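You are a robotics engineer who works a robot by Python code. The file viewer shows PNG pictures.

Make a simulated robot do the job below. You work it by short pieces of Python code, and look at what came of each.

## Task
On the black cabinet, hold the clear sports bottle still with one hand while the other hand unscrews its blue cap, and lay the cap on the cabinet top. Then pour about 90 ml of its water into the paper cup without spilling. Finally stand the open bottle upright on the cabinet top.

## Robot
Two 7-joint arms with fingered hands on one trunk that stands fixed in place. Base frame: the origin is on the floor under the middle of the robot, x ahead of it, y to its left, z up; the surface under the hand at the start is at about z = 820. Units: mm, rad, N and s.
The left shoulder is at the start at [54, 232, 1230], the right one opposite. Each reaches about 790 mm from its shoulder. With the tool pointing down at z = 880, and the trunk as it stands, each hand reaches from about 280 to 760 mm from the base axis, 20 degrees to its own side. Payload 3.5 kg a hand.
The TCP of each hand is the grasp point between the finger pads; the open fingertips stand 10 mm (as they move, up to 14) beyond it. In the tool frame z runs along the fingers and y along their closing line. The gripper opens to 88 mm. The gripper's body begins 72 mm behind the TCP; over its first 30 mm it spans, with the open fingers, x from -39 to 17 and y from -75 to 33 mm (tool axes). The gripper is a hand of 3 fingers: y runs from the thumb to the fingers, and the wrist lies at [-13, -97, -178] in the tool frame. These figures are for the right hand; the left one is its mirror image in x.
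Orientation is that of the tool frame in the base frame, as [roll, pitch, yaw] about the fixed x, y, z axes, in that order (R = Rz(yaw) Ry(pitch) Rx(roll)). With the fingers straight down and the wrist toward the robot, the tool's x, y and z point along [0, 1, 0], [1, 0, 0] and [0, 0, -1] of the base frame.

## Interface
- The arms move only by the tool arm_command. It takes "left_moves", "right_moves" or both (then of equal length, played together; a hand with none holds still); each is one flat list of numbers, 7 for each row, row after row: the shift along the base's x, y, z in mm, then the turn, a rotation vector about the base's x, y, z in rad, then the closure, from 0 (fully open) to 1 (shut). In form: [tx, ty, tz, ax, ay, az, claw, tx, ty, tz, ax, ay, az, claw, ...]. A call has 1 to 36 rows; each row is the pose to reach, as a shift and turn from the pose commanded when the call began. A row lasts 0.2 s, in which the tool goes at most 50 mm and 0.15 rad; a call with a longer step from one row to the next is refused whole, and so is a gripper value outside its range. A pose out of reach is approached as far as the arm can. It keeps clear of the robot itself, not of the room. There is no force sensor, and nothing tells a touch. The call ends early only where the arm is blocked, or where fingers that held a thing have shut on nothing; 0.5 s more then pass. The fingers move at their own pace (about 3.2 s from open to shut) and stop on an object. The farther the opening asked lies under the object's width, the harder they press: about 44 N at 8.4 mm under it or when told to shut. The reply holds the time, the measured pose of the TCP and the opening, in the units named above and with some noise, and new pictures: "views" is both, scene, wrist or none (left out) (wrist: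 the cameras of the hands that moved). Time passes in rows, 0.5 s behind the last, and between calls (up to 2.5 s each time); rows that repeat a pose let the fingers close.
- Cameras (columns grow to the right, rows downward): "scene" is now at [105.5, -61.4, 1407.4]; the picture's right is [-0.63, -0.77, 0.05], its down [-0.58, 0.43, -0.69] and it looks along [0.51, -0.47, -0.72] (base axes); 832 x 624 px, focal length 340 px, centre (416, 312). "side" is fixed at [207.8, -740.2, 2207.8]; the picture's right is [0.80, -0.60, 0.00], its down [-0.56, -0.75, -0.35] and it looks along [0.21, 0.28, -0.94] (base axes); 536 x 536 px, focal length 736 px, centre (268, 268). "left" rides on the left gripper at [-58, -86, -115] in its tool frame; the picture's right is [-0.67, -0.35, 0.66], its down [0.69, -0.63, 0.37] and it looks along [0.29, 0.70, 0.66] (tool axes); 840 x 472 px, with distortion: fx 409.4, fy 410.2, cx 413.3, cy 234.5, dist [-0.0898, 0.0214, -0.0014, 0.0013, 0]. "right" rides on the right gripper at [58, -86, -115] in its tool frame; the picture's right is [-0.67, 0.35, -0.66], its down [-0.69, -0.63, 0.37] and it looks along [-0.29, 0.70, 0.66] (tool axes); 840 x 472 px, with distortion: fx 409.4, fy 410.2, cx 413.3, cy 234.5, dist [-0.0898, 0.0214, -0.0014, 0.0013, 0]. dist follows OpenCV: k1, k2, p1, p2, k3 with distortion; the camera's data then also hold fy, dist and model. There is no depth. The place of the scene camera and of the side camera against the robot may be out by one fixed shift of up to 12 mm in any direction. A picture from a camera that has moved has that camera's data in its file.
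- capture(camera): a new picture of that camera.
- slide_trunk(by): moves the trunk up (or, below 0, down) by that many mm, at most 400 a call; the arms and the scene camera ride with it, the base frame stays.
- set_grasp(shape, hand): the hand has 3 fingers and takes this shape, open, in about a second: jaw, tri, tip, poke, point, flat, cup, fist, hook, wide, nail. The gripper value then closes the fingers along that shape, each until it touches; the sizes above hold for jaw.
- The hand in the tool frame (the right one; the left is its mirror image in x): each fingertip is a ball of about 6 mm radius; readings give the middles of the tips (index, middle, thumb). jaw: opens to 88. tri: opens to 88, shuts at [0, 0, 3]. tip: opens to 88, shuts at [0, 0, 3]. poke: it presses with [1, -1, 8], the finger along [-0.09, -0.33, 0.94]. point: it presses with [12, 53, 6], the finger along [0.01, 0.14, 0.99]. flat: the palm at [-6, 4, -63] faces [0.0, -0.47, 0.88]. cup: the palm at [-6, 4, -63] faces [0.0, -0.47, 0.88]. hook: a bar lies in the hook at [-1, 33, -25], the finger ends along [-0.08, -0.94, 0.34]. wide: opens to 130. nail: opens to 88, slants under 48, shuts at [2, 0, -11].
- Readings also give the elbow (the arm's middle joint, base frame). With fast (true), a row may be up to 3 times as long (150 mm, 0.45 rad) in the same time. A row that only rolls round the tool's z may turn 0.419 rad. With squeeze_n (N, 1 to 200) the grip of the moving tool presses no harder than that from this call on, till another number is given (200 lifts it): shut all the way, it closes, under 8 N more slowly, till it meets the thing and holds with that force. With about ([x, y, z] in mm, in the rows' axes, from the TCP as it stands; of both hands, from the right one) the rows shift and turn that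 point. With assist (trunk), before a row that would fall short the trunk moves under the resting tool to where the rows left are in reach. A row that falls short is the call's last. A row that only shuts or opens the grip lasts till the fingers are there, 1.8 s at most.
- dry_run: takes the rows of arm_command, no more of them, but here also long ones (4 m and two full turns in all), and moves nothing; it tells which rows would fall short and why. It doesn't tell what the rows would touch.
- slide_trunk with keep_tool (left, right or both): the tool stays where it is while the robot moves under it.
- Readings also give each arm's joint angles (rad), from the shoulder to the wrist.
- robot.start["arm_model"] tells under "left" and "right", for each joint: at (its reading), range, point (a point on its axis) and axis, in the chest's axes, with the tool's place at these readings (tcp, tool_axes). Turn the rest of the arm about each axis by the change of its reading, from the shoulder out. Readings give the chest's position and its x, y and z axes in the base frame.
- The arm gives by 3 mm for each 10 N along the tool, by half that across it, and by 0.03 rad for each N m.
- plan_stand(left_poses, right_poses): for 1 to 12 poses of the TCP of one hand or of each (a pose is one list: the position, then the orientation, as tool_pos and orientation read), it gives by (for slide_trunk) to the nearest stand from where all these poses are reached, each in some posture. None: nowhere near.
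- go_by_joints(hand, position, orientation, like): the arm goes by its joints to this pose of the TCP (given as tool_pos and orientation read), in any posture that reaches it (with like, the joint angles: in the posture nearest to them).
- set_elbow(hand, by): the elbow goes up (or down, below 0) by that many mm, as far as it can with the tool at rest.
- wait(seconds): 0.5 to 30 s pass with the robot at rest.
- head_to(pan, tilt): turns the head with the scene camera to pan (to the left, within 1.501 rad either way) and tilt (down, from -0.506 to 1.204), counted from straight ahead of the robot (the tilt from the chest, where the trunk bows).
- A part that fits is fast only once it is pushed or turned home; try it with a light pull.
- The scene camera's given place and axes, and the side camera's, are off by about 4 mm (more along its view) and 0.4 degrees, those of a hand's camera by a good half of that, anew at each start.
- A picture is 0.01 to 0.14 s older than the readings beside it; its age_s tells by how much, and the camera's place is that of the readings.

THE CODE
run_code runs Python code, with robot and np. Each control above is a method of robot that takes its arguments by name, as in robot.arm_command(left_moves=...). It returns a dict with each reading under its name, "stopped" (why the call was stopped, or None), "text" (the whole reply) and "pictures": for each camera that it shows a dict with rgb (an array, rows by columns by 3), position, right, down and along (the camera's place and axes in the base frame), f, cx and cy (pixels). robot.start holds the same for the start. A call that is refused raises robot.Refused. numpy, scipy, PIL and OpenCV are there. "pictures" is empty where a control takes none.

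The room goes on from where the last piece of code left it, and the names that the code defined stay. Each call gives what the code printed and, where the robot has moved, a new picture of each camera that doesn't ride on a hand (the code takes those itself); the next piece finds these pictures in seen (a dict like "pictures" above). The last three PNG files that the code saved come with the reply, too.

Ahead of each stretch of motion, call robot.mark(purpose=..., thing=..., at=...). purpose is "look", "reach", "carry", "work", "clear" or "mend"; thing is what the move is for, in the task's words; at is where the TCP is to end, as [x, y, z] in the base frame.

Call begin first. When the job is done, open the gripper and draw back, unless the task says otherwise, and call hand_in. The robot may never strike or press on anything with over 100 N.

Request:
begin()

```text
The code runs in /workdir/runs/start0.
clock: 0.0
left_tool_pos: [465.4, -53.7, 1221.3]
left_orientation: [-3.139, -0.001, 1.572]
left_width: 87.6
left_shape: jaw
left_fingertips: [[-5.3, 49.3, 2.1], [9.3, 50.0, 3.0], [-0.2, -49.7, 0.8]]
left_joint angles: [2.019, 0.569, -1.206, 1.618, 2.021, -2.016, 2.142]
left_elbow: [329.2, 242.1, 1356.5]
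right_tool_pos: [367.1, -416.1, 1244.6]
right_orientation: [-3.139, -0.001, 1.573]
right_width: 87.6
right_shape: jaw
right_fingertips: [[5.0, 49.0, 2.5], [-8.9, 50.3, 2.6], [0.2, -50.1, 1.0]]
right_joint angles: [0.745, 2.435, -0.501, 2.023, 2.524, -1.059, 0.49]
right_elbow: [-16.9, -451.6, 1410.9]
trunk travel left (down, up): [-282.0, 173.0]
chest position: [-3.6, -1.9, 1206.9]
chest axes: [[0.9966, 0.0001, -0.0822], [0.0, 1.0, 0.0015], [0.0822, -0.0015, 0.9966]]
head pan, tilt: [-0.689, 0.737]
at 0 s; pictures: scene, side
```

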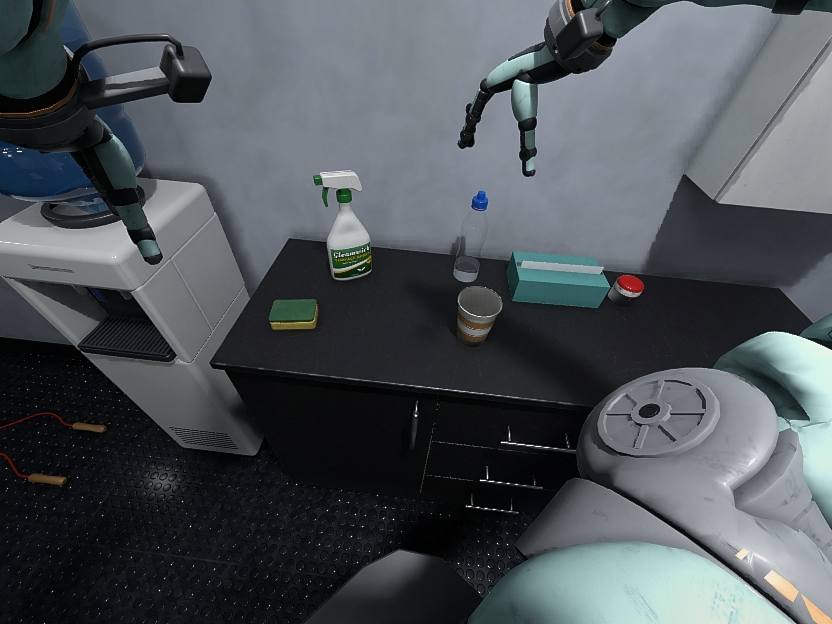

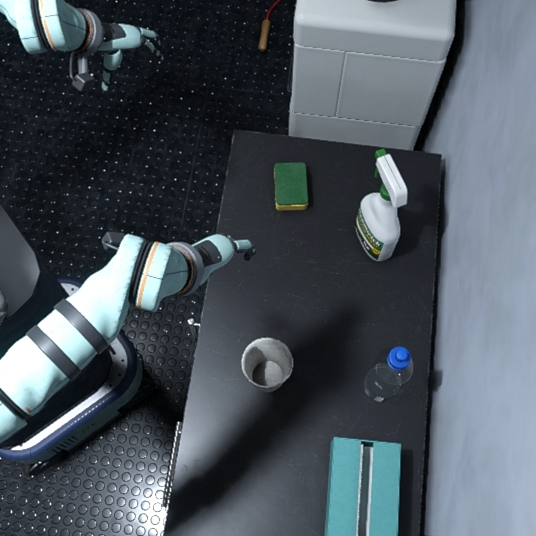

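```python
from PIL import Image
import cv2, json
s=robot.start
print(s.keys())
for k,v in s.items():
    if k not in('pictures','text'): print(k,v)
for k,p in s['pictures'].items():
    print(k,{a:b for a,b in p.items() if a!='rgb'},p['rgb'].shape)
def crop(p,box,sc,name):
    im=Image.fromarray(p['rgb'] if isinstance(p,dict) else p).crop(box)
    im=im.resize((int(im.width*sc),int(im.height*sc)),Image.BICUBIC); im.save(name)
crop(s['pictures']['scene'],(430,175,530,355),6,'a.png')
crop(s['pictures']['side'],(230,320,430,420),6,'b.png')
```

```text
dict_keys(['stopped', 'text', 'clock', 'left_tool_pos', 'left_orientation', 'left_width', 'left_shape', 'left_fingertips', 'left_joint angles', 'left_elbow', 'right_tool_pos', 'right_orientation', 'right_width', 'right_shape', 'right_fingertips', 'right_joint angles', 'right_elbow', 'trunk travel left (down, up)', 'chest position', 'chest axes', 'head pan, tilt', 'pictures', 'arm_model'])
stopped None
clock 0.0
left_tool_pos [465.4, -53.7, 1221.3]
left_orientation [-3.139, -0.001, 1.572]
left_width 87.6
left_shape jaw
left_fingertips [[-5.3, 49.3, 2.1], [9.3, 50.0, 3.0], [-0.2, -49.7, 0.8]]
left_joint angles [2.019, 0.569, -1.206, 1.618, 2.021, -2.016, 2.142]
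left_elbow [329.2, 242.1, 1356.5]
right_tool_pos [367.1, -416.1, 1244.6]
right_orientation [-3.139, -0.001, 1.573]
right_width 87.6
right_shape jaw
right_fingertips [[5.0, 49.0, 2.5], [-8.9, 50.3, 2.6], [0.2, -50.1, 1.0]]
right_joint angles [0.745, 2.435, -0.501, 2.023, 2.524, -1.059, 0.49]
right_elbow [-16.9, -451.6, 1410.9]
trunk travel left (down, up) [-282.0, 173.0]
chest position [-3.6, -1.9, 1206.9]
chest axes [[0.9966, 0.0001, -0.0822], [0.0, 1.0, 0.0015], [0.0822, -0.0015, 0.9966]]
head pan, tilt [-0.689, 0.737]
arm_model {'left': {'at': [2.01987, 0.56828, -1.2062, 1.61844, 2.02161, -2.01498, 2.14152], 'range': [[-1.15192, 2.96706], [-0.40143, 2.56563], [-2.56563, 2.56563], [0.03491, 2.51327], [-2.86234, 2.86234], [-2.86234, 2.86234], [-3.00197, 3.00197]], 'point': [[37.6, 174.8, 0.8], [55.5, 233.8, 28.0], [133.9, 245.6, 71.4], [318.8, 244.5, 176.7], [346.3, 156.1, 201.9], [351.5, -36.7, 225.6], [388.1, -36.8, 184.5]], 'axis': [[0.0005, -0.9558, -0.2941], [-0.4358, -0.2649, 0.8602], [-0.8677, -0.1302, -0.4797], [0.4924, -0.0932, -0.8654], [-0.0265, 0.9922, -0.1219], [-0.8771, 0.4667, -0.1133], [-0.666, 0.0012, 0.746]], 'slides': [False, False, False, False, False, False, False], 'tcp': [462.8, -49.7, 56.4], 'tool_axes': [[-0.0009, 1.0, -0.0024], [0.9966, 0.0011, 0.083], [0.083, -0.0023, -0.9966]]}, 'right': {'at': [0.74491, 2.43421, -0.50039, 2.02231, 2.52287, -1.05872, 0.48991], 'range': [[-1.15192, 2.96706], [-0.40143, 2.56563], [-2.56563, 2.56563], [0.03491, 2.51327], [-2.86234, 2.86234], [-2.86234, 2.86234], [-3.00197, 3.00197]], 'point': [[37.6, -171.2, 1.3], [51.0, -237.0, 6.5], [18.2, -299.4, 63.0], [-31.8, -449.5, 205.2], [60.5, -454.8, 230.8], [252.1, -423.6, 240.9], [288.7, -423.7, 199.9]], 'axis': [[-0.0007, -0.9549, 0.297], [-0.7339, -0.2012, -0.6488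], [-0.3634, -0.6906, 0.6253], [-0.1514, 0.706, 0.6918], [0.9857, 0.1604, 0.0521], [0.6371, -0.7642, -0.1003], [0.6662, -0.0012, -0.7458]], 'slides': [False, False, False, False, False, False, False], 'tcp': [363.4, -411.2, 71.7], 'tool_axes': [[0.0, 1.0, -0.0017], [0.9965, 0.0001, 0.0832], [0.0832, -0.0016, -0.9965]]}}
scene {'position': array([ 105.5,  -61.4, 1407.4]), 'right': array([-0.6334, -0.7721,  0.0511]), 'down': array([-0.5779,  0.4281, -0.6948]), 'along': array([ 0.5146, -0.4696, -0.7174]), 'f': 340.0, 'cx': 416.0, 'cy': 312.0, 'age_s': 0.113} (624, 832, 3)
right {'position': array([ 282.6, -356.3, 1359. ]), 'right': array([ 0.3492, -0.6719,  0.6531]), 'down': array([-0.6293, -0.6846, -0.3678]), 'along': array([ 0.6943, -0.2827, -0.6619]), 'f': 409.4, 'cx': 413.3, 'cy': 234.5, 'fy': 410.2, 'dist': array([-0.0898,  0.0214, -0.0014,  0.0013,  0.    ]), 'model': 'radial', 'age_s': 0.092} (472, 840, 3)
left {'position': array([ 378.7, -112.4, 1338.2]), 'right': array([-0.3493, -0.669 , -0.6561]), 'down': array([-0.6302,  0.6859, -0.3638]), 'along': array([ 0.6934,  0.2865, -0.6612]), 'f': 409.4, 'cx': 413.3, 'cy': 234.5, 'fy': 410.2, 'dist': array([-0.0898,  0.0214, -0.0014,  0.0013,  0.    ]), 'model': 'radial', 'age_s': 0.11} (472, 840, 3)
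side {'position': array([ 207.8, -740.2, 2207.8]), 'right': array([ 0.7997, -0.6004,  0.    ]), 'down': array([-0.5618, -0.7482, -0.3529]), 'along': array([ 0.2119,  0.2822, -0.9357]), 'f': 736.3, 'cx': 268.0, 'cy': 268.0, 'age_s': 0.106} (536, 536, 3)
at 0 s; pictures: a.png, b.png
```

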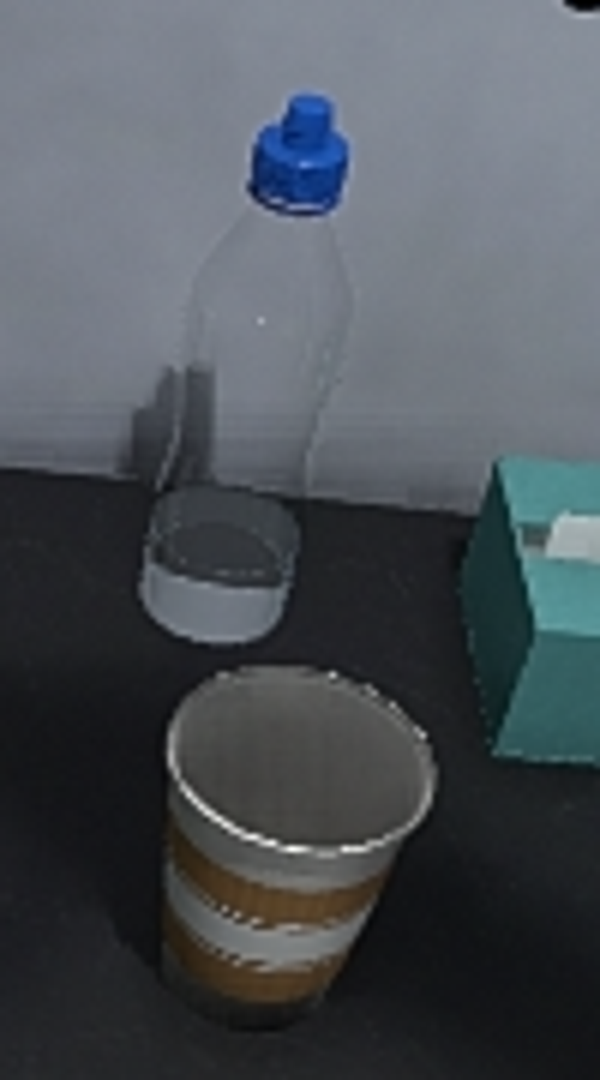

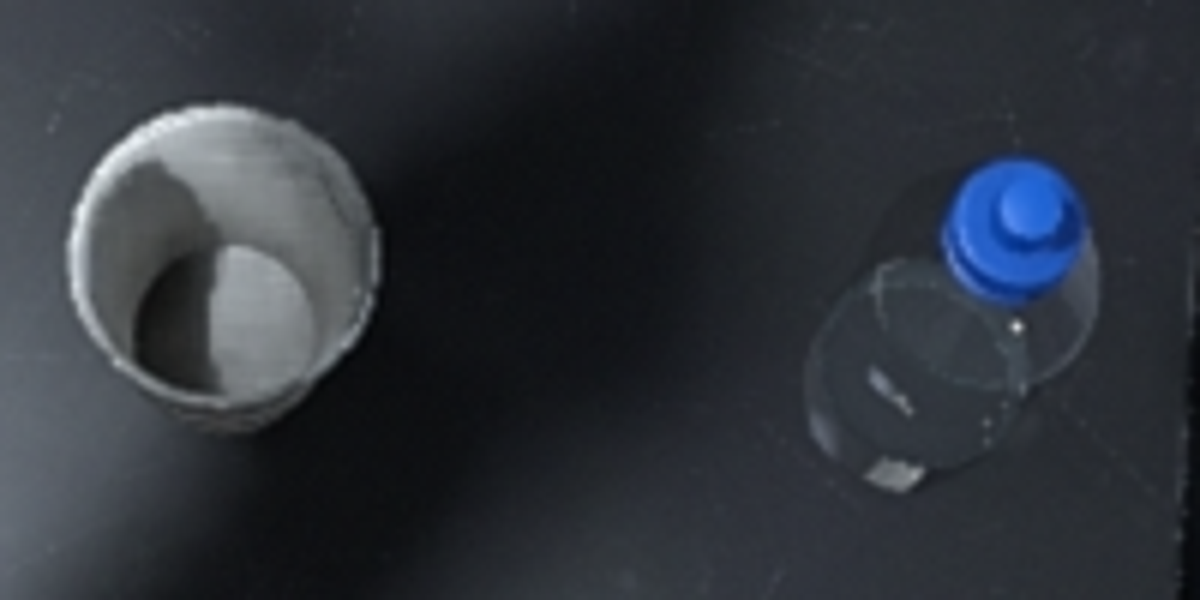

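```python
Image.fromarray(s['pictures']['right']['rgb']).save('r.png')
Image.fromarray(s['pictures']['left']['rgb']).save('l.png')
def ray(p,u,v):
    if 'dist' in p:
        K=np.array([[p['f'],0,p['cx']],[0,p['fy'],p['cy']],[0,0,1]])
        xy=cv2.undistortPoints(np.array([[[u,v]]],float),K,np.array(p['dist'],float))[0,0]
    else: xy=[(u-p['cx'])/p['f'],(v-p['cy'])/p['f']]
    d=p['right']*xy[0]+p['down']*xy[1]+p['along']
    return np.array(p['position'],float),d/np.linalg.norm(d)
def proj(p,X):
    X=np.atleast_2d(X)-p['position']
    c=np.stack([X@p['right'],X@p['down'],X@p['along']],1)
    if 'dist' in p:
        K=np.array([[p['f'],0,p['cx']],[0,p['fy'],p['cy']],[0,0,1]])
        return cv2.projectPoints(c.astype(float),np.zeros(3),np.zeros(3),K,np.array(p['dist'],float))[0][:,0]
    return np.stack([p['cx']+p['f']*c[:,0]/c[:,2],p['cy']+p['f']*c[:,1]/c[:,2]],1)
def atz(p,u,v,z):
    o,d=ray(p,u,v); return o+d*(z-o[2])/d[2]
def tri(*obs):
    A=np.zeros((3,3));b=np.zeros(3);rs=[ray(*o) for o in obs]
    for o,d in rs:
        M=np.eye(3)-np.outer(d,d);A+=M;b+=M@o
    X=np.linalg.solve(A,b)
    return X,[np.linalg.norm(np.cross(X-o,d)) for o,d in rs]
np.set_printoptions(precision=3,suppress=True)
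P=s['pictures'];sc=P['scene'];sd=P['side']
print('nozzle top',tri((sc,430+311/6-.5,175+105/6-.5),(sd,230+1033/6-.5,320+207/6-.5)))
print('cup rim',tri((sc,430+302/6-.5,175+760/6-.5),(sd,230+224/6-.5,320+256/6-.5)))
print('cab corners',tri((sc,290,238),(sd,442,153)),tri((sc,210,364),(sd,234,129)))
print('bottle base',atz(sd,230+916/6,320+385/6,820),atz(sc,430+215/6,175+592/6,820))
```

```text
nozzle top (array([ 551.58 , -638.622, 1060.365]), [np.float64(1.5777082577455388), np.float64(1.577708257745466)])
cup rim (array([ 389.805, -495.896,  933.542]), [np.float64(1.8268189113403468), np.float64(1.8268189113402957)])
cab corners (array([ 974.788, -336.421,  825.953]), [np.float64(0.25744392907328006), np.float64(0.2574439290733356)]) (array([656.879, -19.453, 823.408]), [np.float64(2.131127037020792), np.float64(2.1311270370207036)])
bottle base [ 554.694 -641.294  820.   ] [ 558.362 -648.295  820.   ]
at 0 s; pictures: r.png, l.png
```

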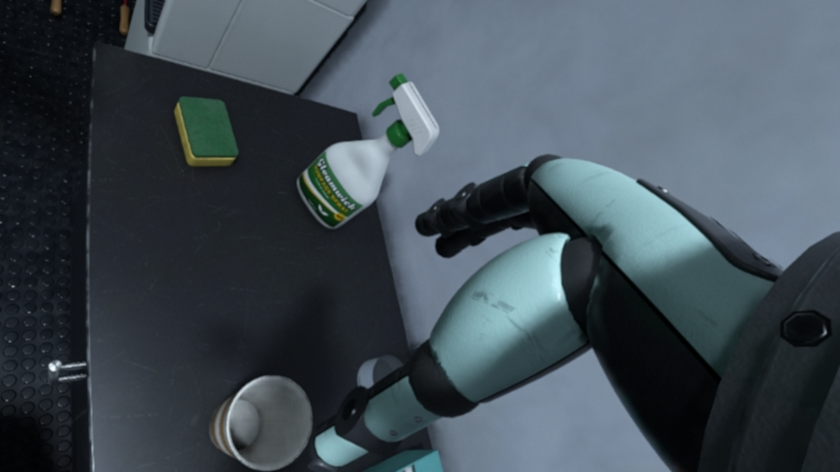

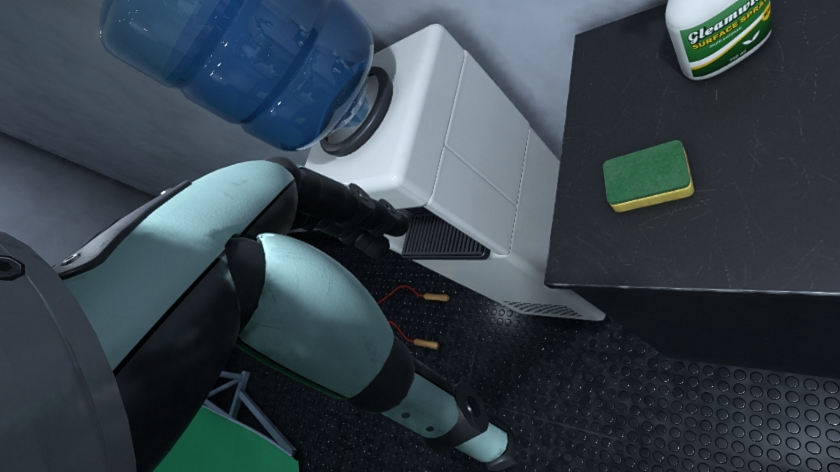

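```python
rc=P['right'];lc=P['left']
print('corner FL', tri((sc,210,364),(sd,234,129),(lc,546,285),(rc,96,43)))
print('corner BL', tri((sc,290,238),(sd,442,153),(lc,577,34),(rc,358,114)))
for n,pts in dict(front=[(234,129),(200,340),(165,530)],back=[(442,153),(432,350),(423,530)]).items():
    print(n,[atz(sd,*q,822) for q in pts])
print('front scene',[atz(sc,*q,822) for q in[(210,364),(400,383),(590,405)]],'back',atz(sc,778,288,822))
print('sponge',[atz(sd,*q,850) for q in[(275,163),(306,163),(308,204),(275,206)]])
print('spray base',atz(sd,376,243,822),'top',tri((sc,338,175),(sd,392,178)))
print('box',tri((sc,513,252),(sd,401,443)),tri((sc,520,280),(sd,333,437)))
print('box far',atz(sc,610,286,890),atz(sc,597,257,890),'jar',atz(sc,628,283,880))
# average several frames
def avg(cam,n=8):
    ps=[robot.capture(camera=cam)['pictures'][cam] for _ in range(n)]
    p=dict(ps[-1]);p['rgb']=np.mean([q['rgb'].astype(float) for q in ps],0).round().astype(np.uint8)
    for k in('position','right','down','along'): p[k]=np.mean([q[k] for q in ps],0)
    return p
r=robot.capture(camera='scene');print(r['text'],r.get('clock'))
```

```text
corner FL (array([660.846, -22.985, 818.726]), [np.float64(5.660082649005158), np.float64(5.455762369693175), np.float64(3.1412754363981112), np.float64(6.610438962876594)])
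corner BL (array([ 973.825, -340.464,  826.304]), [np.float64(4.363473139195353), np.float64(3.58056474143972), np.float64(2.081946238000917), np.float64(6.080439665718972)])
front [array([655.92, -20.78, 822.  ]), array([ 326.508, -362.422,  822.   ]), array([  77.383, -609.68 ,  822.   ])]
back [array([ 976.77 , -335.477,  822.   ]), array([ 673.222, -647.608,  822.   ]), array([ 443.285, -884.393,  822.   ])]
front scene [array([660.321, -17.783, 822.   ]), array([ 392.298, -294.146,  822.   ]), array([ 127.005, -558.016,  822.   ])] back [   -7.959 -1321.81    822.   ]
sponge [array([ 667.291, -152.546,  850.   ]), array([ 718.926, -191.312,  850.   ]), array([ 664.153, -268.183,  850.   ]), array([ 607.667, -231.4  ,  850.   ])]
spray base [ 730.296 -410.84   822.   ] top (array([ 733.443, -393.686, 1087.315]), [np.float64(5.434087993249151), np.float64(5.434087993248876)])
box (array([ 495.658, -745.646,  888.687]), [np.float64(0.45390925095195006), np.float64(0.4539092509519296)]) (array([ 407.774, -665.382,  892.387]), [np.float64(1.3749052953413576), np.float64(1.374905295341514)])
box far [ 266.299 -829.534  890.   ] [ 348.073 -911.982  890.   ] jar [ 247.775 -893.03   880.   ]
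taken None
at 0 s; pictures: none, as the robot has not moved
```

```python
scA=avg('scene',10);sdA=avg('side',10);rcA=avg('right',6)
def crop(p,box,sc,name,gain=1,gamma=1):
    a=(p['rgb'] if isinstance(p,dict) else p).astype(float)/255
    a=(np.clip(a*gain,0,1)**gamma*255).astype(np.uint8)
    im=Image.fromarray(a).crop(box)
    im=im.resize((int(im.width*sc),int(im.height*sc)),Image.BICUBIC); im.save(name); return im
crop(scA,(445,185,505,290),10,'a.png',1.5)
crop(rcA,(200,330,440,472),5,'b.png',1.5)
```

```text
at 0 s; pictures: a.png, b.png
```

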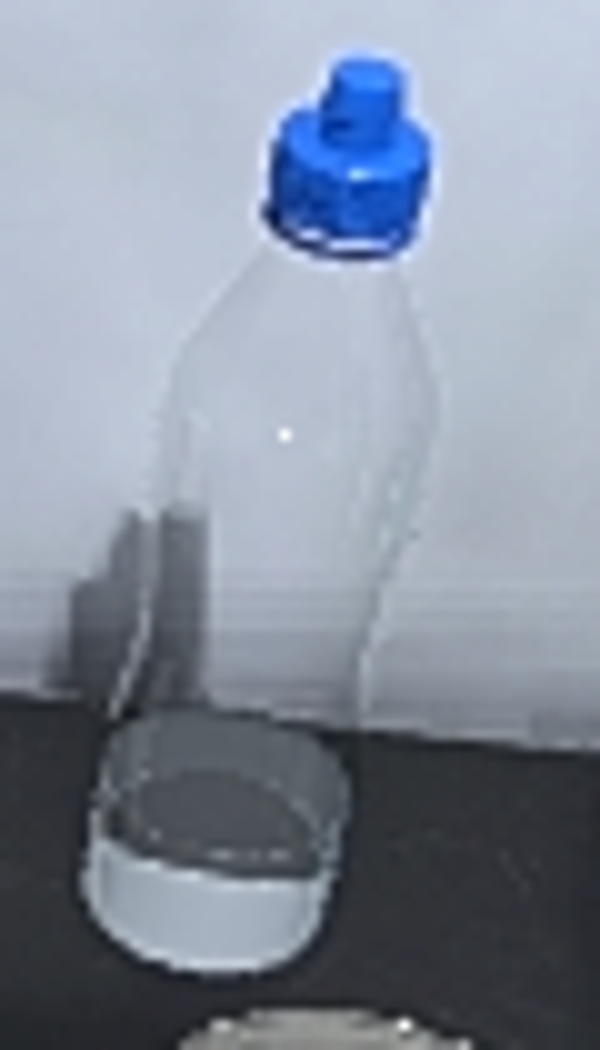

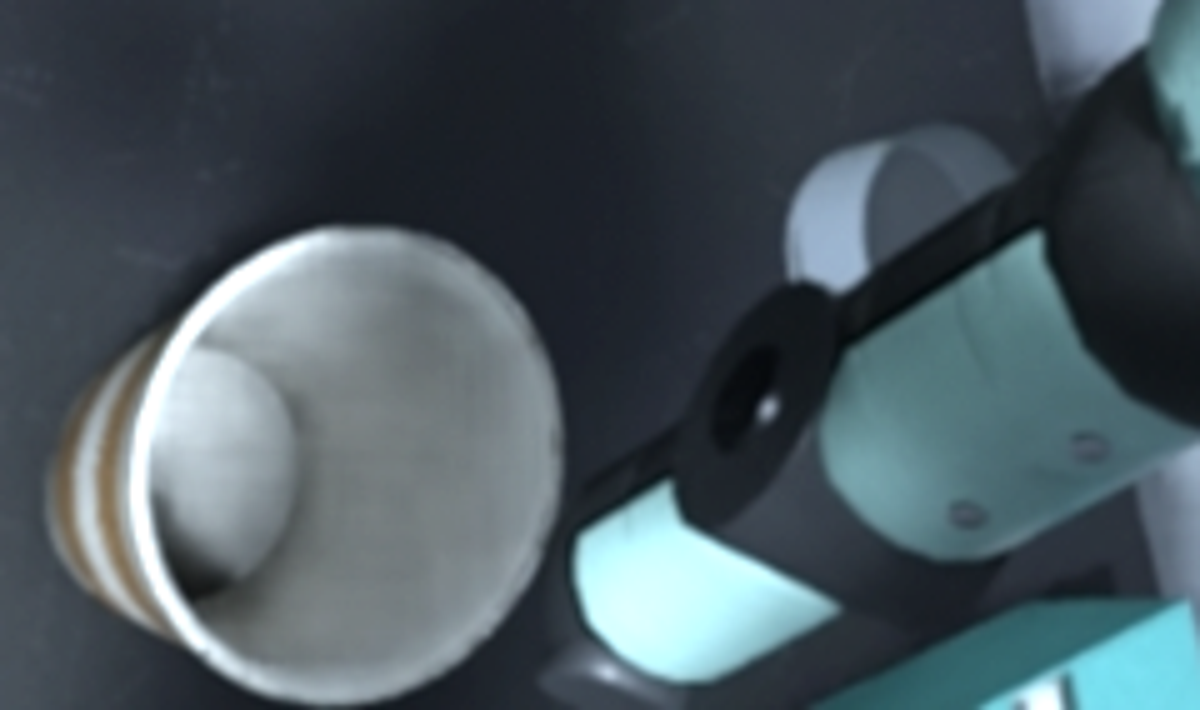

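```python
from scipy.optimize import least_squares
from scipy.spatial.transform import Rotation as Ro, Slerp
def sil(p,u,v,B,ax=np.array([0,0,1.])):
    o,d=ray(p,u,v);n=np.cross(d,ax);n/=np.linalg.norm(n)
    r=(o-B)@n
    A=np.stack([d,-ax],1);t=np.linalg.lstsq(A,B-o,rcond=None)[0]
    return r,t[1]
B0=np.array([553.,-640,822])
L=[(82,880),(95,790),(108,715),(135,650),(147,570),(155,470),(168,380),(200,330),(240,278),(268,240),(268,190),(274,140),(322,115),(330,75)]
Rr=[(335,900),(352,800),(362,720),(366,660),(385,590),(425,500),(440,400),(430,340),(412,290),(402,258),(422,215),(432,160),(402,125),(407,85)]
for a,b in zip(L,Rr):
    print(np.round(sil(scA,445+a[0]/10-.5,185+a[1]/10-.5,B0),1),np.round(sil(scA,445+b[0]/10-.5,185+b[1]/10-.5,B0),1))
# cup rim
rimR=[(200+x/5-.5,330+y/5-.5) for x,y in[(350,226),(450,252),(530,335),(564,450),(540,565),(470,655),(340,703),(230,670),(160,595),(130,490),(148,380),(235,268)]]
rimD=[(230+x/6-.5,320+y/6-.5) for x,y in[(222,102),(330,142),(380,255),(340,357),(222,410),(110,355),(68,255),(112,148)]]
rimS=[(430+x/6-.5,175+y/6-.5) for x,y in[(280,665),(390,700),(436,780),(400,836),(320,856),(210,818),(167,745),(200,685)]]
def rimres(x,obs):
    return np.concatenate([[np.linalg.norm(atz(p,u,v,x[2])[:2]-x[:2])-x[3] for u,v in pts] for p,pts in obs])
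for obs in([(rcA,rimR),(sdA,rimD),(scA,rimS)],[(rcA,rimR),(scA,rimS)],[(sdA,rimD),(scA,rimS)]):
    f=least_squares(rimres,[390,-496,933,45],args=(obs,));print(f.x,np.abs(f.fun).max())
for o in[(rcA,rimR),(sdA,rimD),(scA,rimS)]:
    f=least_squares(lambda x:rimres([x[0],x[1],931,x[2]],[o]),[390,-496,45]);print(f.x,np.abs(f.fun).max())
```

```text
[-34.5   2.9] [32.9 11.6]
[-35.   33.5] [31.3 44.8]
[-34.9  57.9] [29.2 69.8]
[-30.8  79. ] [26.8 87.8]
[-31.1 103.1] [ 27.5 108.9]
[-33.3 131.8] [ 32.  135.9]
[-33.7 156.6] [ 30.1 162.9]
[-28.2 170.7] [ 24.7 177.5]
[-21.1 185.2] [ 18.2 189.1]
[-16.4 195.6] [ 14.4 196.4]
[-18.4 207.8] [ 16.8 207.6]
[-19.1 219.9] [ 16.4 220.9]
[ -9.6 227.3] [  8.2 227.8]
[ -9.5 236.7] [  7.5 237.1]
[ 390.763 -497.755  935.488   45.539] 3.2781478787698646
[ 394.008 -501.675  929.53    46.03 ] 2.689037065725593
[ 390.316 -495.607  935.731   45.873] 2.368534701706224
[ 392.297 -502.001   45.486] 1.1189548619023242
[ 389.149 -495.515   45.968] 0.730026317477062
[ 394.893 -499.112   46.371] 0.5729136988489643
at 0 s; pictures: none, as the robot has not moved
```

```python
AM=s['arm_model']
def chestT(st):
    return np.array(st['chest position']),np.array(st['chest axes']).T
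def fk(hand,q,ch=None,pts=False):
    m=AM[hand];R=np.eye(3);t=np.zeros(3);PP=[]
    for i in range(7):
        a=np.array(m['axis'][i]);a=a/np.linalg.norm(a);p=np.array(m['point'][i])
        PP.append(R@p+t)
        Ri=Ro.from_rotvec(a*(q[i]-m['at'][i])).as_matrix()
        t=R@(p-Ri@p)+t;R=R@Ri
    c,C=ch if ch is not None else chestT(s)
    X=C@(R@np.array(m['tcp'])+t)+c;Rt=C@R@np.array(m['tool_axes']).T
    if pts: return X,Rt,np.array(PP)@C.T+c
    return X,Rt
for h in('left','right'): print(fk(h,s[h+'_joint angles'],pts=True))
def rpy(R): return Ro.from_matrix(R).as_euler('xyz')
def Rm(o): return Ro.from_euler('xyz',o).as_matrix()
def Rz(a): return Ro.from_rotvec([0,0,a]).as_matrix()
def Rdown(phi): return Rm([np.pi,0,phi+np.pi/2])
for phi in range(-180,180,30):
    r=robot.plan_stand(left_poses=[[530,-240,1035,*rpy(Rdown(np.radians(phi)))]])
    print(phi,r['text'])
```

```text
(array([ 462.807,  -51.112, 1224.991]), array([[-0.003,  1.   ,  0.001],
       [ 1.   ,  0.003, -0.001],
       [-0.001,  0.001, -1.   ]]), array([[  33.938,  172.903, 1204.869],
       [  54.019,  231.868, 1230.578],
       [ 135.733,  243.693, 1267.349],
       [ 328.716,  242.649, 1356.972],
       [ 358.316,  154.264, 1379.728],
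       [ 365.696,  -38.548, 1402.743],
       [ 398.812,  -38.525, 1358.788]]))
(array([ 364.152, -413.073, 1247.673]), array([[ 0.,  1., -0.],
       [ 1., -0.,  0.],
       [ 0., -0., -1.]]), array([[  33.979, -173.098, 1204.848],
       [  47.762, -238.904, 1208.831],
       [  19.676, -301.344, 1267.773],
       [ -18.564, -451.568, 1413.446],
       [  75.536, -456.921, 1431.304],
       [ 267.322, -425.787, 1425.524],
       [ 300.381, -425.813, 1381.62 ]]))
-180 by: None
-150 by: None
-120 by: None
-90 by: None
-60 by: None
-30 by: -100.0
0 by: None
30 by: None
60 by: None
90 by: None
120 by: None
150 by: None
at 0 s; pictures: scene, side
```

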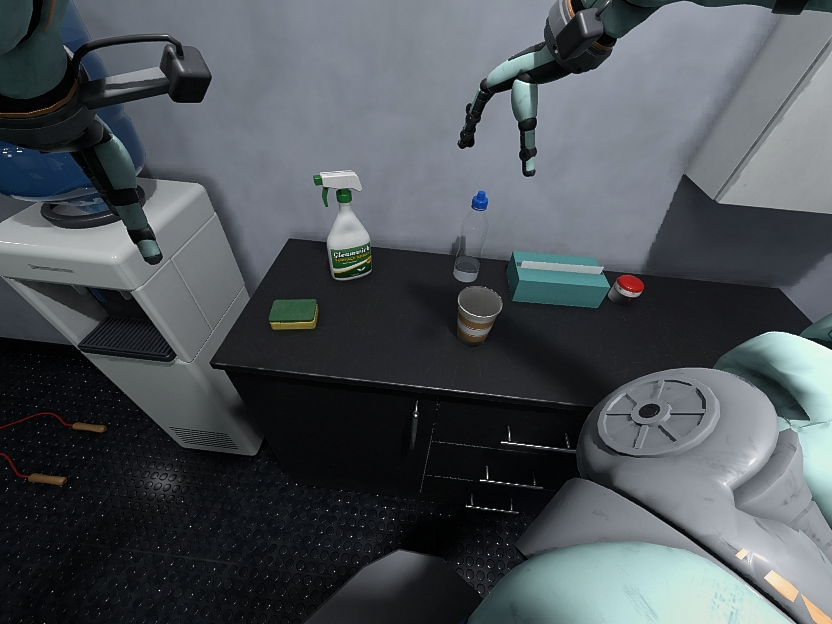

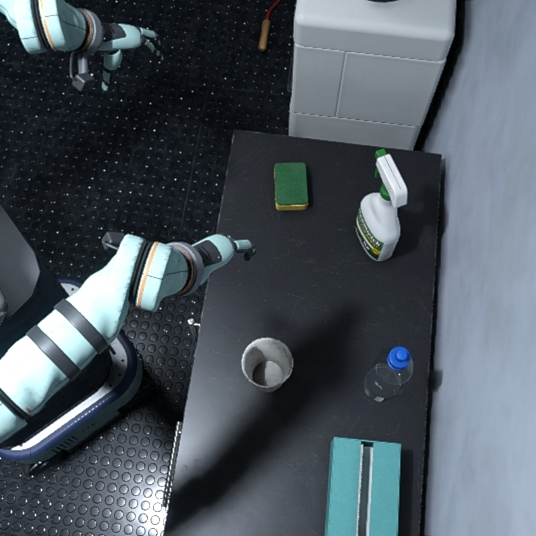

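```python
def Rside(hand,az):
    # tool z horizontal along azimuth az; index finger on top
    z=np.array([np.cos(az),np.sin(az),0]);x=np.array([0,0,1. if hand=='right' else -1.]);return np.stack([x,np.cross(z,x),z],1)
CUP=np.array([392.,-499,932])
def pourpose(hand,az,tipaz,tilt,lever=125,depth=20,mouth=None):
    R0=Rside(hand,az);d=np.array([np.cos(tipaz),np.sin(tipaz),0])
    Rt=Ro.from_rotvec(np.cross([0,0,1],d)*tilt).as_matrix();R=Rt@R0;up=Rt@[0,0,1]
    if mouth is None: mouth=CUP-15*d+[0,0,35]
    return mouth-lever*up+R[:,2]*depth,R
D=np.radians
for az in(-10,-25,-40,-55):
  for tip in(-90,-110,-130):
    X,R=pourpose('left',D(az),D(tip),D(98))
    print(az,tip,X.round(),(X+R@[13,-97,-178]).round(),robot.plan_stand(left_poses=[[*X,*rpy(R)]])['text'])
for az in(0,-15,-30):
  for B in([530,-250],[520,-290],[500,-320]):
    R=Rside('left',D(az));X=np.array([*B,915])+20*R[:,2]
    print('hold',az,B,robot.plan_stand(left_poses=[[*X,*rpy(R)]])['text'])
```

```text
-10 -90 [ 412. -360.  981.] [ 220. -338.  919.] by: None
-10 -110 [ 458. -376.  988.] [ 319. -293.  864.] by: None
-10 -130 [ 494. -405.  994.] [ 436. -309.  825.] by: None
-25 -90 [ 410. -359.  976.] [ 208. -344.  965.] by: None
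-25 -110 [ 458. -375.  983.] [ 292. -289.  904.] by: None
-25 -130 [ 496. -406.  990.] [ 404. -287.  853.] by: None
-40 -90 [ 407. -358.  972.] [ 209. -351. 1013.] by: None
-40 -110 [ 457. -374.  978.] [ 275. -290.  949.] by: None
-40 -130 [ 497. -406.  984.] [ 377. -271.  890.] by: None
-55 -90 [ 403. -358.  968.] [ 222. -358. 1059.] by: None
-55 -110 [ 455. -373.  973.] [ 269. -295.  997.] by: None
-55 -130 [ 496. -405.  979.] [ 358. -263.  934.] by: None
solution.py:74: UserWarning: Gimbal lock detected. Setting third angle to zero since it is not possible to uniquely determine all angles.
hold 0 [530, -250] by: None
hold 0 [520, -290] by: None
hold 0 [500, -320] by: None
hold -15 [530, -250] by: None
hold -15 [520, -290] by: None
hold -15 [500, -320] by: None
hold -30 [530, -250] by: None
hold -30 [520, -290] by: None
hold -30 [500, -320] by: None
at 0 s; pictures: scene, side
```

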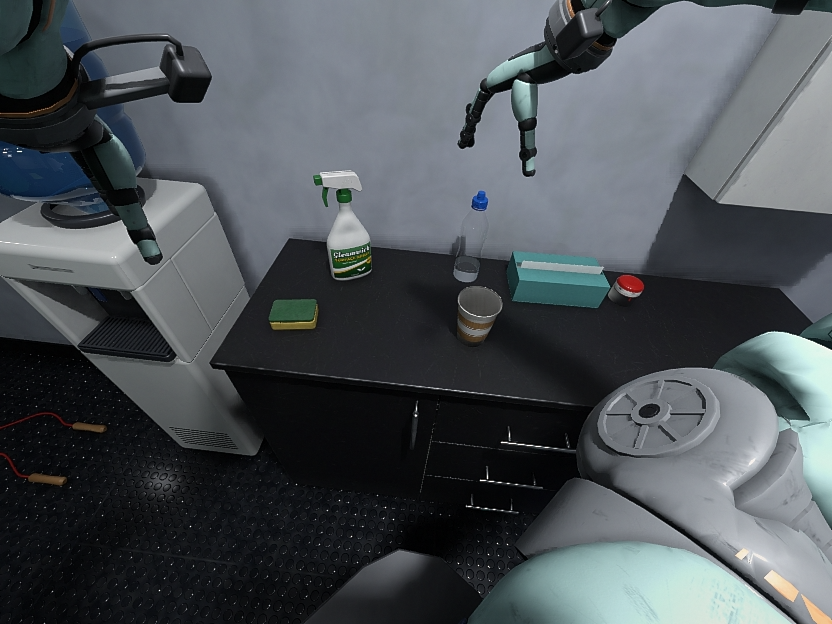

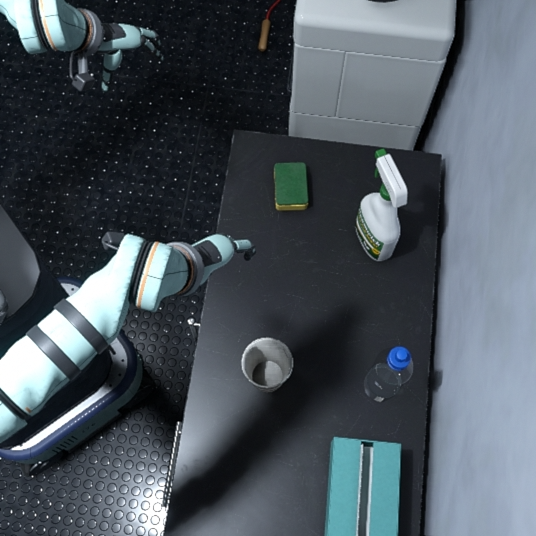

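```python
import warnings;warnings.filterwarnings('ignore')
for az in(-55,-70,-85,-100):
  for tip in(-110,-130,-145):
    X,R=pourpose('left',D(az),D(tip),D(98))
    print(az,tip,X.round(),(X+R@[13,-97,-178]).round(),robot.plan_stand(left_poses=[[*X,*rpy(R)]])['text'])
for az in(-45,-60,-75):
  for B in([560,-230],[530,-250],[520,-290],[500,-320]):
    R=Rside('left',D(az));X=np.array([*B,915])+20*R[:,2]
    print('hold',az,B,(X+R@[13,-97,-178]).round(),robot.plan_stand(left_poses=[[*X,*rpy(R)]])['text'])
for phi in(-100,-80,-60,-40,-20,0):
    print('pick',phi,robot.plan_stand(right_poses=[[553,-640,1033,*rpy(Rdown(D(phi)))]])['text'])
for phi in range(-180,180,30):
    print('turn',phi,robot.plan_stand(right_poses=[[530,-250,1033,*rpy(Rdown(D(phi)))]])['text'])
```

```text
-55 -110 [ 455. -373.  973.] [ 269. -295.  997.] by: None
-55 -130 [ 496. -405.  979.] [ 358. -263.  934.] by: None
-55 -145 [ 517. -436.  984.] [ 437. -275.  890.] by: None
-70 -110 [ 452. -371.  969.] [ 276. -304. 1044.] by: None
-70 -130 [ 495. -403.  974.] [ 348. -263.  981.] by: None
-70 -145 [ 517. -435.  979.] [ 420. -262.  934.] by: None
-85 -110 [ 448. -369.  966.] [ 294. -317. 1087.] by: None
-85 -130 [ 493. -400.  970.] [ 347. -272. 1029.] by: None
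-85 -145 [ 517. -433.  974.] [ 410. -260.  981.] by: None
-100 -110 [ 444. -367.  965.] [ 322. -333. 1124.] by: None
-100 -130 [ 490. -397.  967.] [ 357. -287. 1074.] by: None
-100 -145 [ 515. -430.  970.] [ 408. -268. 1029.] by: None
hold -45 [560, -230] [ 380. -187.  902.] by: -200.0
hold -45 [530, -250] [ 350. -207.  902.] by: -200.0
hold -45 [520, -290] [ 340. -247.  902.] by: None
hold -45 [500, -320] [ 320. -277.  902.] by: None
hold -60 [560, -230] [ 397. -142.  902.] by: -200.0
hold -60 [530, -250] [ 367. -162.  902.] by: -200.0
hold -60 [520, -290] [ 357. -202.  902.] by: None
hold -60 [500, -320] [ 337. -232.  902.] by: None
hold -75 [560, -230] [ 425. -102.  902.] by: -200.0
hold -75 [530, -250] [ 395. -122.  902.] by: -200.0
hold -75 [520, -290] [ 385. -162.  902.] by: -200.0
hold -75 [500, -320] [ 365. -192.  902.] by: -200.0
pick -100 by: None
pick -80 by: -100.0
pick -60 by: -100.0
pick -40 by: -100.0
pick -20 by: -100.0
pick 0 by: None
turn -180 by: -100.0
turn -150 by: -100.0
turn -120 by: 0.0
turn -90 by: -100.0
turn -60 by: 0.0
turn -30 by: 0.0
turn 0 by: 0.0
turn 30 by: 0.0
turn 60 by: 0.0
turn 90 by: -100.0
turn 120 by: -100.0
turn 150 by: -100.0
at 0 s; pictures: scene, side
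```

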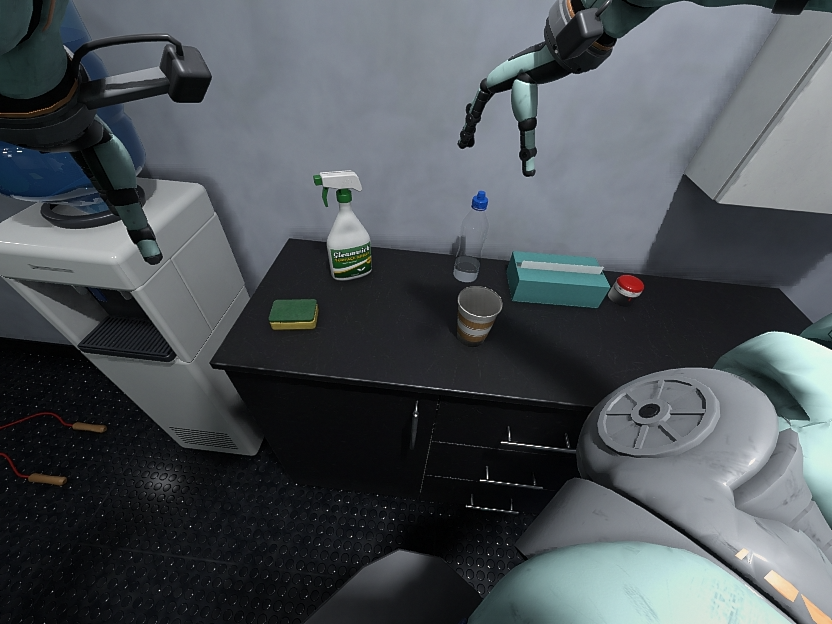

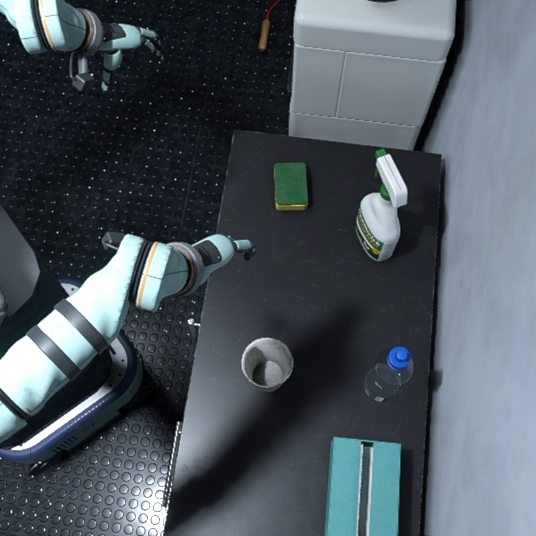

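```python
def pose(X,R): return [float(x) for x in(*X,*rpy(R))]
B1=np.array([540.,-255])
Rl=Rside('left',D(-70));Xl=np.array([*B1,912])+20*Rl[:,2]
rp=[pose([553,-640,1033],Rdown(D(-45))),pose([553,-640,1090],Rdown(D(-45)))]+[pose([*B1,1033],Rdown(D(a))) for a in(-120,-60,0,60,120)]
print(robot.plan_stand(left_poses=[pose(Xl,Rl)],right_poses=rp)['text'])
for az,tip in[(10,-110),(0,-110),(-10,-120),(-30,30),(-20,40)]:
    X,R=pourpose('right',D(az),D(tip),D(98))
    print(az,tip,X.round(),(X+R@[-13,-97,-178]).round(),robot.plan_stand(right_poses=[pose(X,R)])['text'],robot.plan_stand(left_poses=[pose(Xl,Rl)],right_poses=[pose(X,R)])['text'])
def rowto(X0,R0,X,R,c): return [*(np.array(X)-X0),*Ro.from_matrix(R@R0.T).as_rotvec(),c]
X0=np.array(s['right_tool_pos']);R0=Rm(s['right_orientation'])
r=robot.dry_run(right_moves=[float(x) for x in rowto(X0,R0,[553,-640,1090],Rdown(D(-45)),0)+rowto(X0,R0,[553,-640,1033],Rdown(D(-45)),0)])
print(r)
r=robot.dry_run(left_moves=[float(x) for x in rowto(np.array(s['left_tool_pos']),Rm(s['left_orientation']),Xl,Rl,0)])
print(r)
```

```text
by: None
10 -110 [ 455. -376.  994.] [ 269. -294.  991.] by: 0.0 by: -100.0
0 -110 [ 457. -376.  991.] [ 271. -299. 1023.] by: 0.0 by: -100.0
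-10 -120 [ 477. -389.  991.] [ 308. -281. 1023.] by: 0.0 by: -100.0
-30 30 [ 279. -584.  974.] [ 167. -415.  981.] by: 0.0 by: -100.0
-20 40 [ 296. -602.  974.] [ 156. -455.  981.] by: 0.0 by: -100.0
{'stopped': None, 'text': 'every row is in reach\nright fingertips at the last pose, as now bent (base frame): [[590.0, -669.0, 1033.0], [581.0, -679.0, 1032.0], [516.0, -602.0, 1034.0]]', 'every row is in reach': '', 'right fingertips at the last pose, as now bent (base frame)': [[590.0, -669.0, 1033.0], [581.0, -679.0, 1032.0], [516.0, -602.0, 1034.0]], 'pictures': {}}
{'stopped': None, 'text': 'left hand would fall short: row 1 (row 1: joint 7 at its end (1 is at the shoulder); short by 38.0 mm and 0.157 rad; the last pose is in reach with the trunk moved by -100.0 mm; with assist the robot looks for a place from which the rows are in reach)\nleft fingertips at the last pose, as now bent (base frame): [[592.0, -257.0, 919.0], [593.0, -258.0, 905.0], [498.0, -290.0, 914.0]]', 'left hand would fall short': 'row 1 (row 1: joint 7 at its end (1 is at the shoulder); short by 38.0 mm and 0.157 rad; the last pose is in reach with the trunk moved by -100.0 mm; with assist the robot looks for a place from which the rows are in reach)', 'left fingertips at the last pose, as now bent (base frame)': [[592.0, -257.0, 919.0], [593.0, -258.0, 905.0], [498.0, -290.0, 914.0]], 'pictures': {}}
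at 0 s; pictures: scene, side
```

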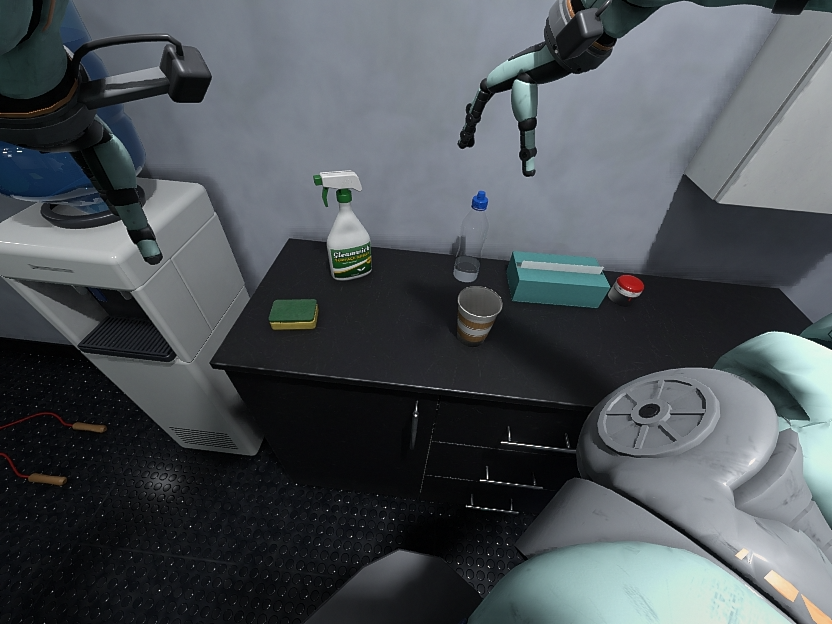

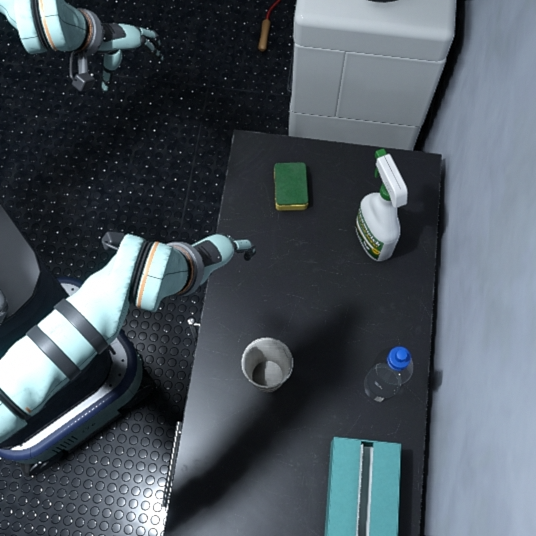

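```python
LIM=np.array(AM['left']['range'])
def _rod(a,t):
    K=np.array([[0,-a[2],a[1]],[a[2],0,-a[0]],[-a[1],a[0],0]]);return np.eye(3)+np.sin(t)*K+(1-np.cos(t))*K@K
_AX={h:np.array(AM[h]['axis'])/np.linalg.norm(AM[h]['axis'],axis=1)[:,None] for h in AM}
TOFF={'left':np.array([-2.6,2.6,3.7]),'right':np.array([-3,3,3.1])}
def fkj(hand,q,ch):
    m=AM[hand];c,C=ch;R=C.copy();t=c.copy();PP=[];AA=[]
    for i in range(7):
        a=_AX[hand][i];p=np.array(m['point'][i]);PP.append(R@p+t);AA.append(R@a)
        Ri=_rod(a,q[i]-m['at'][i]);t=R@(p-Ri@p)+t;R=R@Ri
    Rt=R@np.array(m['tool_axes']).T;X=R@np.array(m['tcp'])+t+Rt@TOFF[hand]
    PP=np.array(PP);AA=np.array(AA)
    return X,Rt,np.vstack([np.cross(AA,X-PP).T/300,AA.T]),PP
def ik(hand,X,R,q,ch,it=30,null=0.0,qref=None):
    q=np.array(q,float)
    for k in range(it):
        x,r,J,PP=fkj(hand,q,ch)
        e=np.r_[(X-x)/300,Ro.from_matrix(R@r.T).as_rotvec()]
        if np.linalg.norm(e)<1e-4 and (null==0 or k>it//2): break
        Jp=J.T@np.linalg.inv(J@J.T+1e-4*np.eye(6));dq=Jp@e
        if null and k<it//2:
            g=np.exp(-(q-LIM[:,0])/.2)-np.exp(-(LIM[:,1]-q)/.2)
            dq+=(np.eye(7)-Jp@J)@g*null
        m=np.abs(dq).max()
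        if m>.3:dq*=.3/m
        q=np.clip(q+dq,LIM[:,0],LIM[:,1])
    return q,np.linalg.norm(e),PP
def allik(hand,X,R,ch,n=40):
    rng=np.random.default_rng(0);out=[]
    for i in range(n):
        q,e,PP=ik(hand,np.array(X,float),R,rng.uniform(LIM[:,0],LIM[:,1]),ch,60,null=.3)
        if e<1e-3 and not any(np.abs(q-o[0]).max()<.35 for o in out): out.append((q,PP[3]))
    return sorted(out,key=lambda o:(o[0][5]>0,o[1][2]))
chg=(np.array([20,-2,1097.]),Ro.from_rotvec([0,.13,0]).as_matrix())
np.set_printoptions(precision=2,suppress=True,linewidth=200)
print('left hold')
for o in allik('left',Xl,Rl,chg): print(o)
for a in(-170,-130,-90,-45,0,45,90,130,170):
    print('turn',a)
    for o in allik('right',[*B1,1033],Rdown(D(a)),chg): print('  ',o[0],o[1].round())
print('right side');R=Rside('right',D(20))
for o in allik('right',np.array([*B1,912])+20*R[:,2],R,chg): print('  ',o[0],o[1].round())
for az,tip in[(5,-110),(-30,30)]:
    print('pour',az,tip);X,R=pourpose('right',D(az),D(tip),D(98))
    for o in allik('right',X,R,chg): print('  ',o[0],o[1].round())
```

```text
left hold
(array([ 0.77, -0.36, -0.62,  1.09, -0.9 , -0.47,  2.82]), array([220.28,  92.8 , 876.68]))
(array([ 1.46, -0.03, -1.63,  1.11, -0.15, -1.13, -2.38]), array([ 341.73,  124.  , 1005.63]))
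(array([ 1.79, -0.13, -2.07,  1.1 ,  0.23, -1.26, -1.93]), array([ 337.45,   78.56, 1078.65]))
(array([ 0.99, -0.16, -0.98,  1.1 ,  2.09,  0.75, -0.29]), array([276.31, 125.95, 902.84]))
(array([ 1.43, -0.03, -1.59,  1.11,  2.36,  1.12,  0.12]), array([340.02, 126.25, 998.97]))
turn -170
   [ 2.16  0.17  2.54  0.76 -1.28 -2.86 -2.38] [ 356. -166. 1219.]
   [ 2.12  0.64 -2.4   0.76 -2.41 -2.79 -1.89] [ 353. -270. 1239.]
   [ 2.16  0.17  2.54  0.76 -0.72  2.86 -1.83] [ 356. -166. 1219.]
   [ 2.12  0.64 -2.4   0.76 -1.73  2.79 -1.21] [ 353. -270. 1239.]
turn -130
   [ 2.07 -0.23  1.9   1.1  -1.44 -2.34  2.53] [ 332.  -73. 1165.]
   [ 2.18 -0.18  2.15  1.1  -0.1   2.2  -2.16] [ 327.  -76. 1194.]
   [ 2.15  0.76 -2.09  1.1  -2.08  2.57 -1.41] [ 340. -295. 1256.]
turn -90
   [ 1.51 -0.36  0.86  1.5  -0.67 -2.47  1.72] [ 324.  -75. 1031.]
   [ 1.98  0.97 -1.63  1.51  2.61 -2.59 -2.84] [ 329. -360. 1230.]
   [ 2.4   0.8  -2.34  1.49  2.56 -1.87  2.9 ] [ 300. -294. 1316.]
   [ 2.4  -0.33  2.34  1.49  0.26  1.42 -2.42] [ 275.  -24. 1219.]
   [ 2.16  0.94 -1.91  1.5  -2.26  2.27 -1.58] [ 318. -342. 1267.]
   [ 2.48  0.72 -2.49  1.49 -1.59  1.73 -1.42] [ 294. -271. 1329.]
turn -45
   [ 1.35 -0.36  0.69  1.84 -0.29 -2.35  0.89] [314. -85. 992.]
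   [ 1.74  1.18 -1.27  1.86  2.01 -2.22  2.55] [ 299. -427. 1191.]
   [ 2.54 -0.39  2.4   1.84 -1.66 -0.95  0.23] [ 244.   -5. 1235.]
   [ 2.26  1.16 -1.98  1.85  1.97 -1.69  2.36] [ 273. -395. 1284.]
   [ 1.4   1.03 -0.79  1.84  2.85  2.82 -2.78] [ 319. -419. 1113.]
   [ 1.68  1.17 -1.19  1.86 -2.79  2.29 -2.23] [ 302. -427. 1180.]
   [ 2.03  1.21 -1.67  1.86 -2.41  1.92 -1.94] [ 284. -415. 1244.]
   [ 2.46  1.07 -2.27  1.85 -1.98  1.45 -1.7 ] [ 261. -365. 1321.]
turn 0
   [ 1.39 -0.28  0.86  1.95  0.46 -2.72  0.46] [ 331. -106. 1001.]
   [ 1.06  0.97 -0.29  1.93  1.79 -2.28  1.57] [ 293. -438. 1038.]
   [ 1.25  1.24 -0.65  1.94  1.77 -1.86  1.49] [ 268. -471. 1112.]
   [ 2.46 -0.27  2.28  1.95 -0.97 -1.35 -0.83] [ 272.  -34. 1244.]
   [ 2.2   1.42 -1.93  1.96  1.76 -1.14  1.36] [ 228. -453. 1260.]
   [-0.79  2.46  1.03  1.79  1.89 -1.03  1.23] [ 210. -429. 1268.]
   [ 1.46 -0.33  0.96  1.95  1.32  2.57  1.32] [ 328.  -89. 1016.]
   [ 1.51  1.38 -1.04  1.95 -2.32  1.58 -2.64] [ 252. -477. 1168.]
   [ 2.32 -0.36  2.09  1.95  1.42  1.54  1.52] [ 282.  -25. 1204.]
   [ 2.47  1.33 -2.29  1.95 -1.85  0.93 -2.32] [ 221. -429. 1299.]
turn 45
   [ 1.    0.81 -0.01  1.72  2.07 -2.29  0.69] [ 300. -414. 1002.]
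   [ 1.29  1.37 -0.79  1.73  2.16 -1.42  0.31] [ 247. -486. 1135.]
   [ 2.13 -0.16  1.94  1.75 -0.34 -2.31 -0.98] [ 333.  -85. 1191.]
   [ 2.32 -0.06  2.2   1.74 -0.71 -1.98 -1.24] [ 317.  -95. 1246.]
   [ 2.32  1.41 -2.2   1.74  2.54 -0.82 -0.18] [ 221. -451. 1271.]
   [ 1.    0.76  0.04  1.72 -2.86  2.39  2.07] [ 306. -402.  993.]
   [ 1.05  1.09 -0.3   1.72 -2.24  1.85  2.47] [ 274. -461. 1056.]
   [ 2.16 -0.15  1.98  1.75  1.11  2.27  0.48] [ 331.  -85. 1198.]
   [ 1.88  1.48 -1.6   1.75 -1.38  1.04  2.65] [ 228. -476. 1217.]
   [ 2.22  1.44 -2.06  1.74 -1.13  0.87  2.57] [ 222. -459. 1258.]
   [-0.73  2.48  0.8   1.57 -0.79  0.84  2.36] [ 210. -425. 1272.]
turn 90
   [ 1.28  1.08 -0.58  1.32  2.65 -2.07 -0.26] [ 302. -440. 1097.]
   [ 1.47  1.22 -0.98  1.33  2.76 -1.82 -0.49] [ 288. -451. 1145.]
   [ 2.13  0.07  2.1   1.34 -0.28 -2.76 -1.18] [ 352. -146. 1214.]
   [ 2.23  0.15  2.28  1.33 -0.71 -2.44 -1.44] [ 344. -157. 1244.]
   [ 2.32  1.12 -2.47  1.33 -2.8  -1.41 -1.22] [ 274. -390. 1287.]
   [ 1.18  0.89 -0.24  1.32 -2.39  2.44  1.29] [ 319. -412. 1052.]
   [ 1.28  1.07 -0.57  1.32 -1.91  2.08  1.47] [ 302. -439. 1095.]
   [ 2.02  1.27 -1.89  1.34 -0.9   1.5   1.36] [ 274. -432. 1235.]
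   [ 2.22  0.14  2.26  1.33  0.55  2.47 -0.21] [ 345. -155. 1241.]
turn 130
   [ 2.18  0.29  2.51  0.93 -0.88 -2.74 -1.58] [ 355. -199. 1238.]
   [ 2.09  0.93 -2.22  0.94 -2.62 -2.16 -1.36] [ 327. -351. 1243.]
   [ 1.56  0.94 -0.94  0.94 -2.21  2.73  0.26] [ 341. -384. 1137.]
   [ 1.74  1.01 -1.38  0.94 -1.68  2.42  0.4 ] [ 333. -386. 1177.]
   [ 2.    0.98 -1.98  0.94 -1.16  2.2   0.35] [ 327. -366. 1226.]
   [ 2.18  0.29  2.51  0.93 -0.11  2.74 -0.81] [ 355. -199. 1238.]
   [ 2.18  0.85 -2.51  0.93 -0.75  2.13  0.17] [ 328. -328. 1260.]
turn 170
   [ 2.08  0.7  -2.34  0.71 -2.27 -2.8  -1.55] [ 354. -288. 1229.]
   [ 2.08  0.7  -2.34  0.71 -1.61  2.8  -0.88] [ 354. -289. 1229.]
right side
   [ 0.15  0.11 -0.11  2.06 -0.54 -0.8   2.52] [  94. -268.  794.]
   [ 0.14 -0.16  0.07  2.06 -0.42 -0.59  2.06] [  89. -192.  796.]
   [ 0.23  0.47 -0.36  2.07 -0.49 -1.13  3.  ] [ 121. -365.  824.]
   [ 0.6   0.97 -0.93  2.09 -0.14 -1.68 -2.56] [ 206. -459.  939.]
   [ 1.07  1.11 -1.52  2.1   0.17 -1.99 -2.07] [ 270. -459. 1030.]
   [ 0.14  0.1  -0.11  2.06  2.19  0.79 -1.04] [  93. -266.  794.]
   [ 1.03  1.11 -1.47  2.1   2.    1.97 -0.26] [ 265. -461. 1023.]
   [ 1.56  1.01 -2.13  2.09  2.12  2.21  0.02] [ 327. -409. 1113.]
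pour 5 -110
   [-0.92  2.35  0.47  2.47  0.46 -1.76 -0.03] [ 195. -467. 1229.]
   [-0.93  2.34  0.48  2.47  2.51  1.76  2.02] [ 194. -469. 1228.]
pour -30 30
   [-0.48  0.46  0.57  2.51 -0.29 -1.18  1.29] [ -97. -381.  872.]
   [-0.68  0.82  0.47  2.5  -0.23 -1.5   1.78] [-115. -456.  962.]
   [-0.56  0.59  0.52  2.5   2.13  1.3  -2.39] [-109. -411.  904.]
   [ 2.8   1.65  2.4   2.45  1.79  2.6  -1.57] [ 120. -503. 1247.]
at 0 s; pictures: none, as the robot has not moved
```

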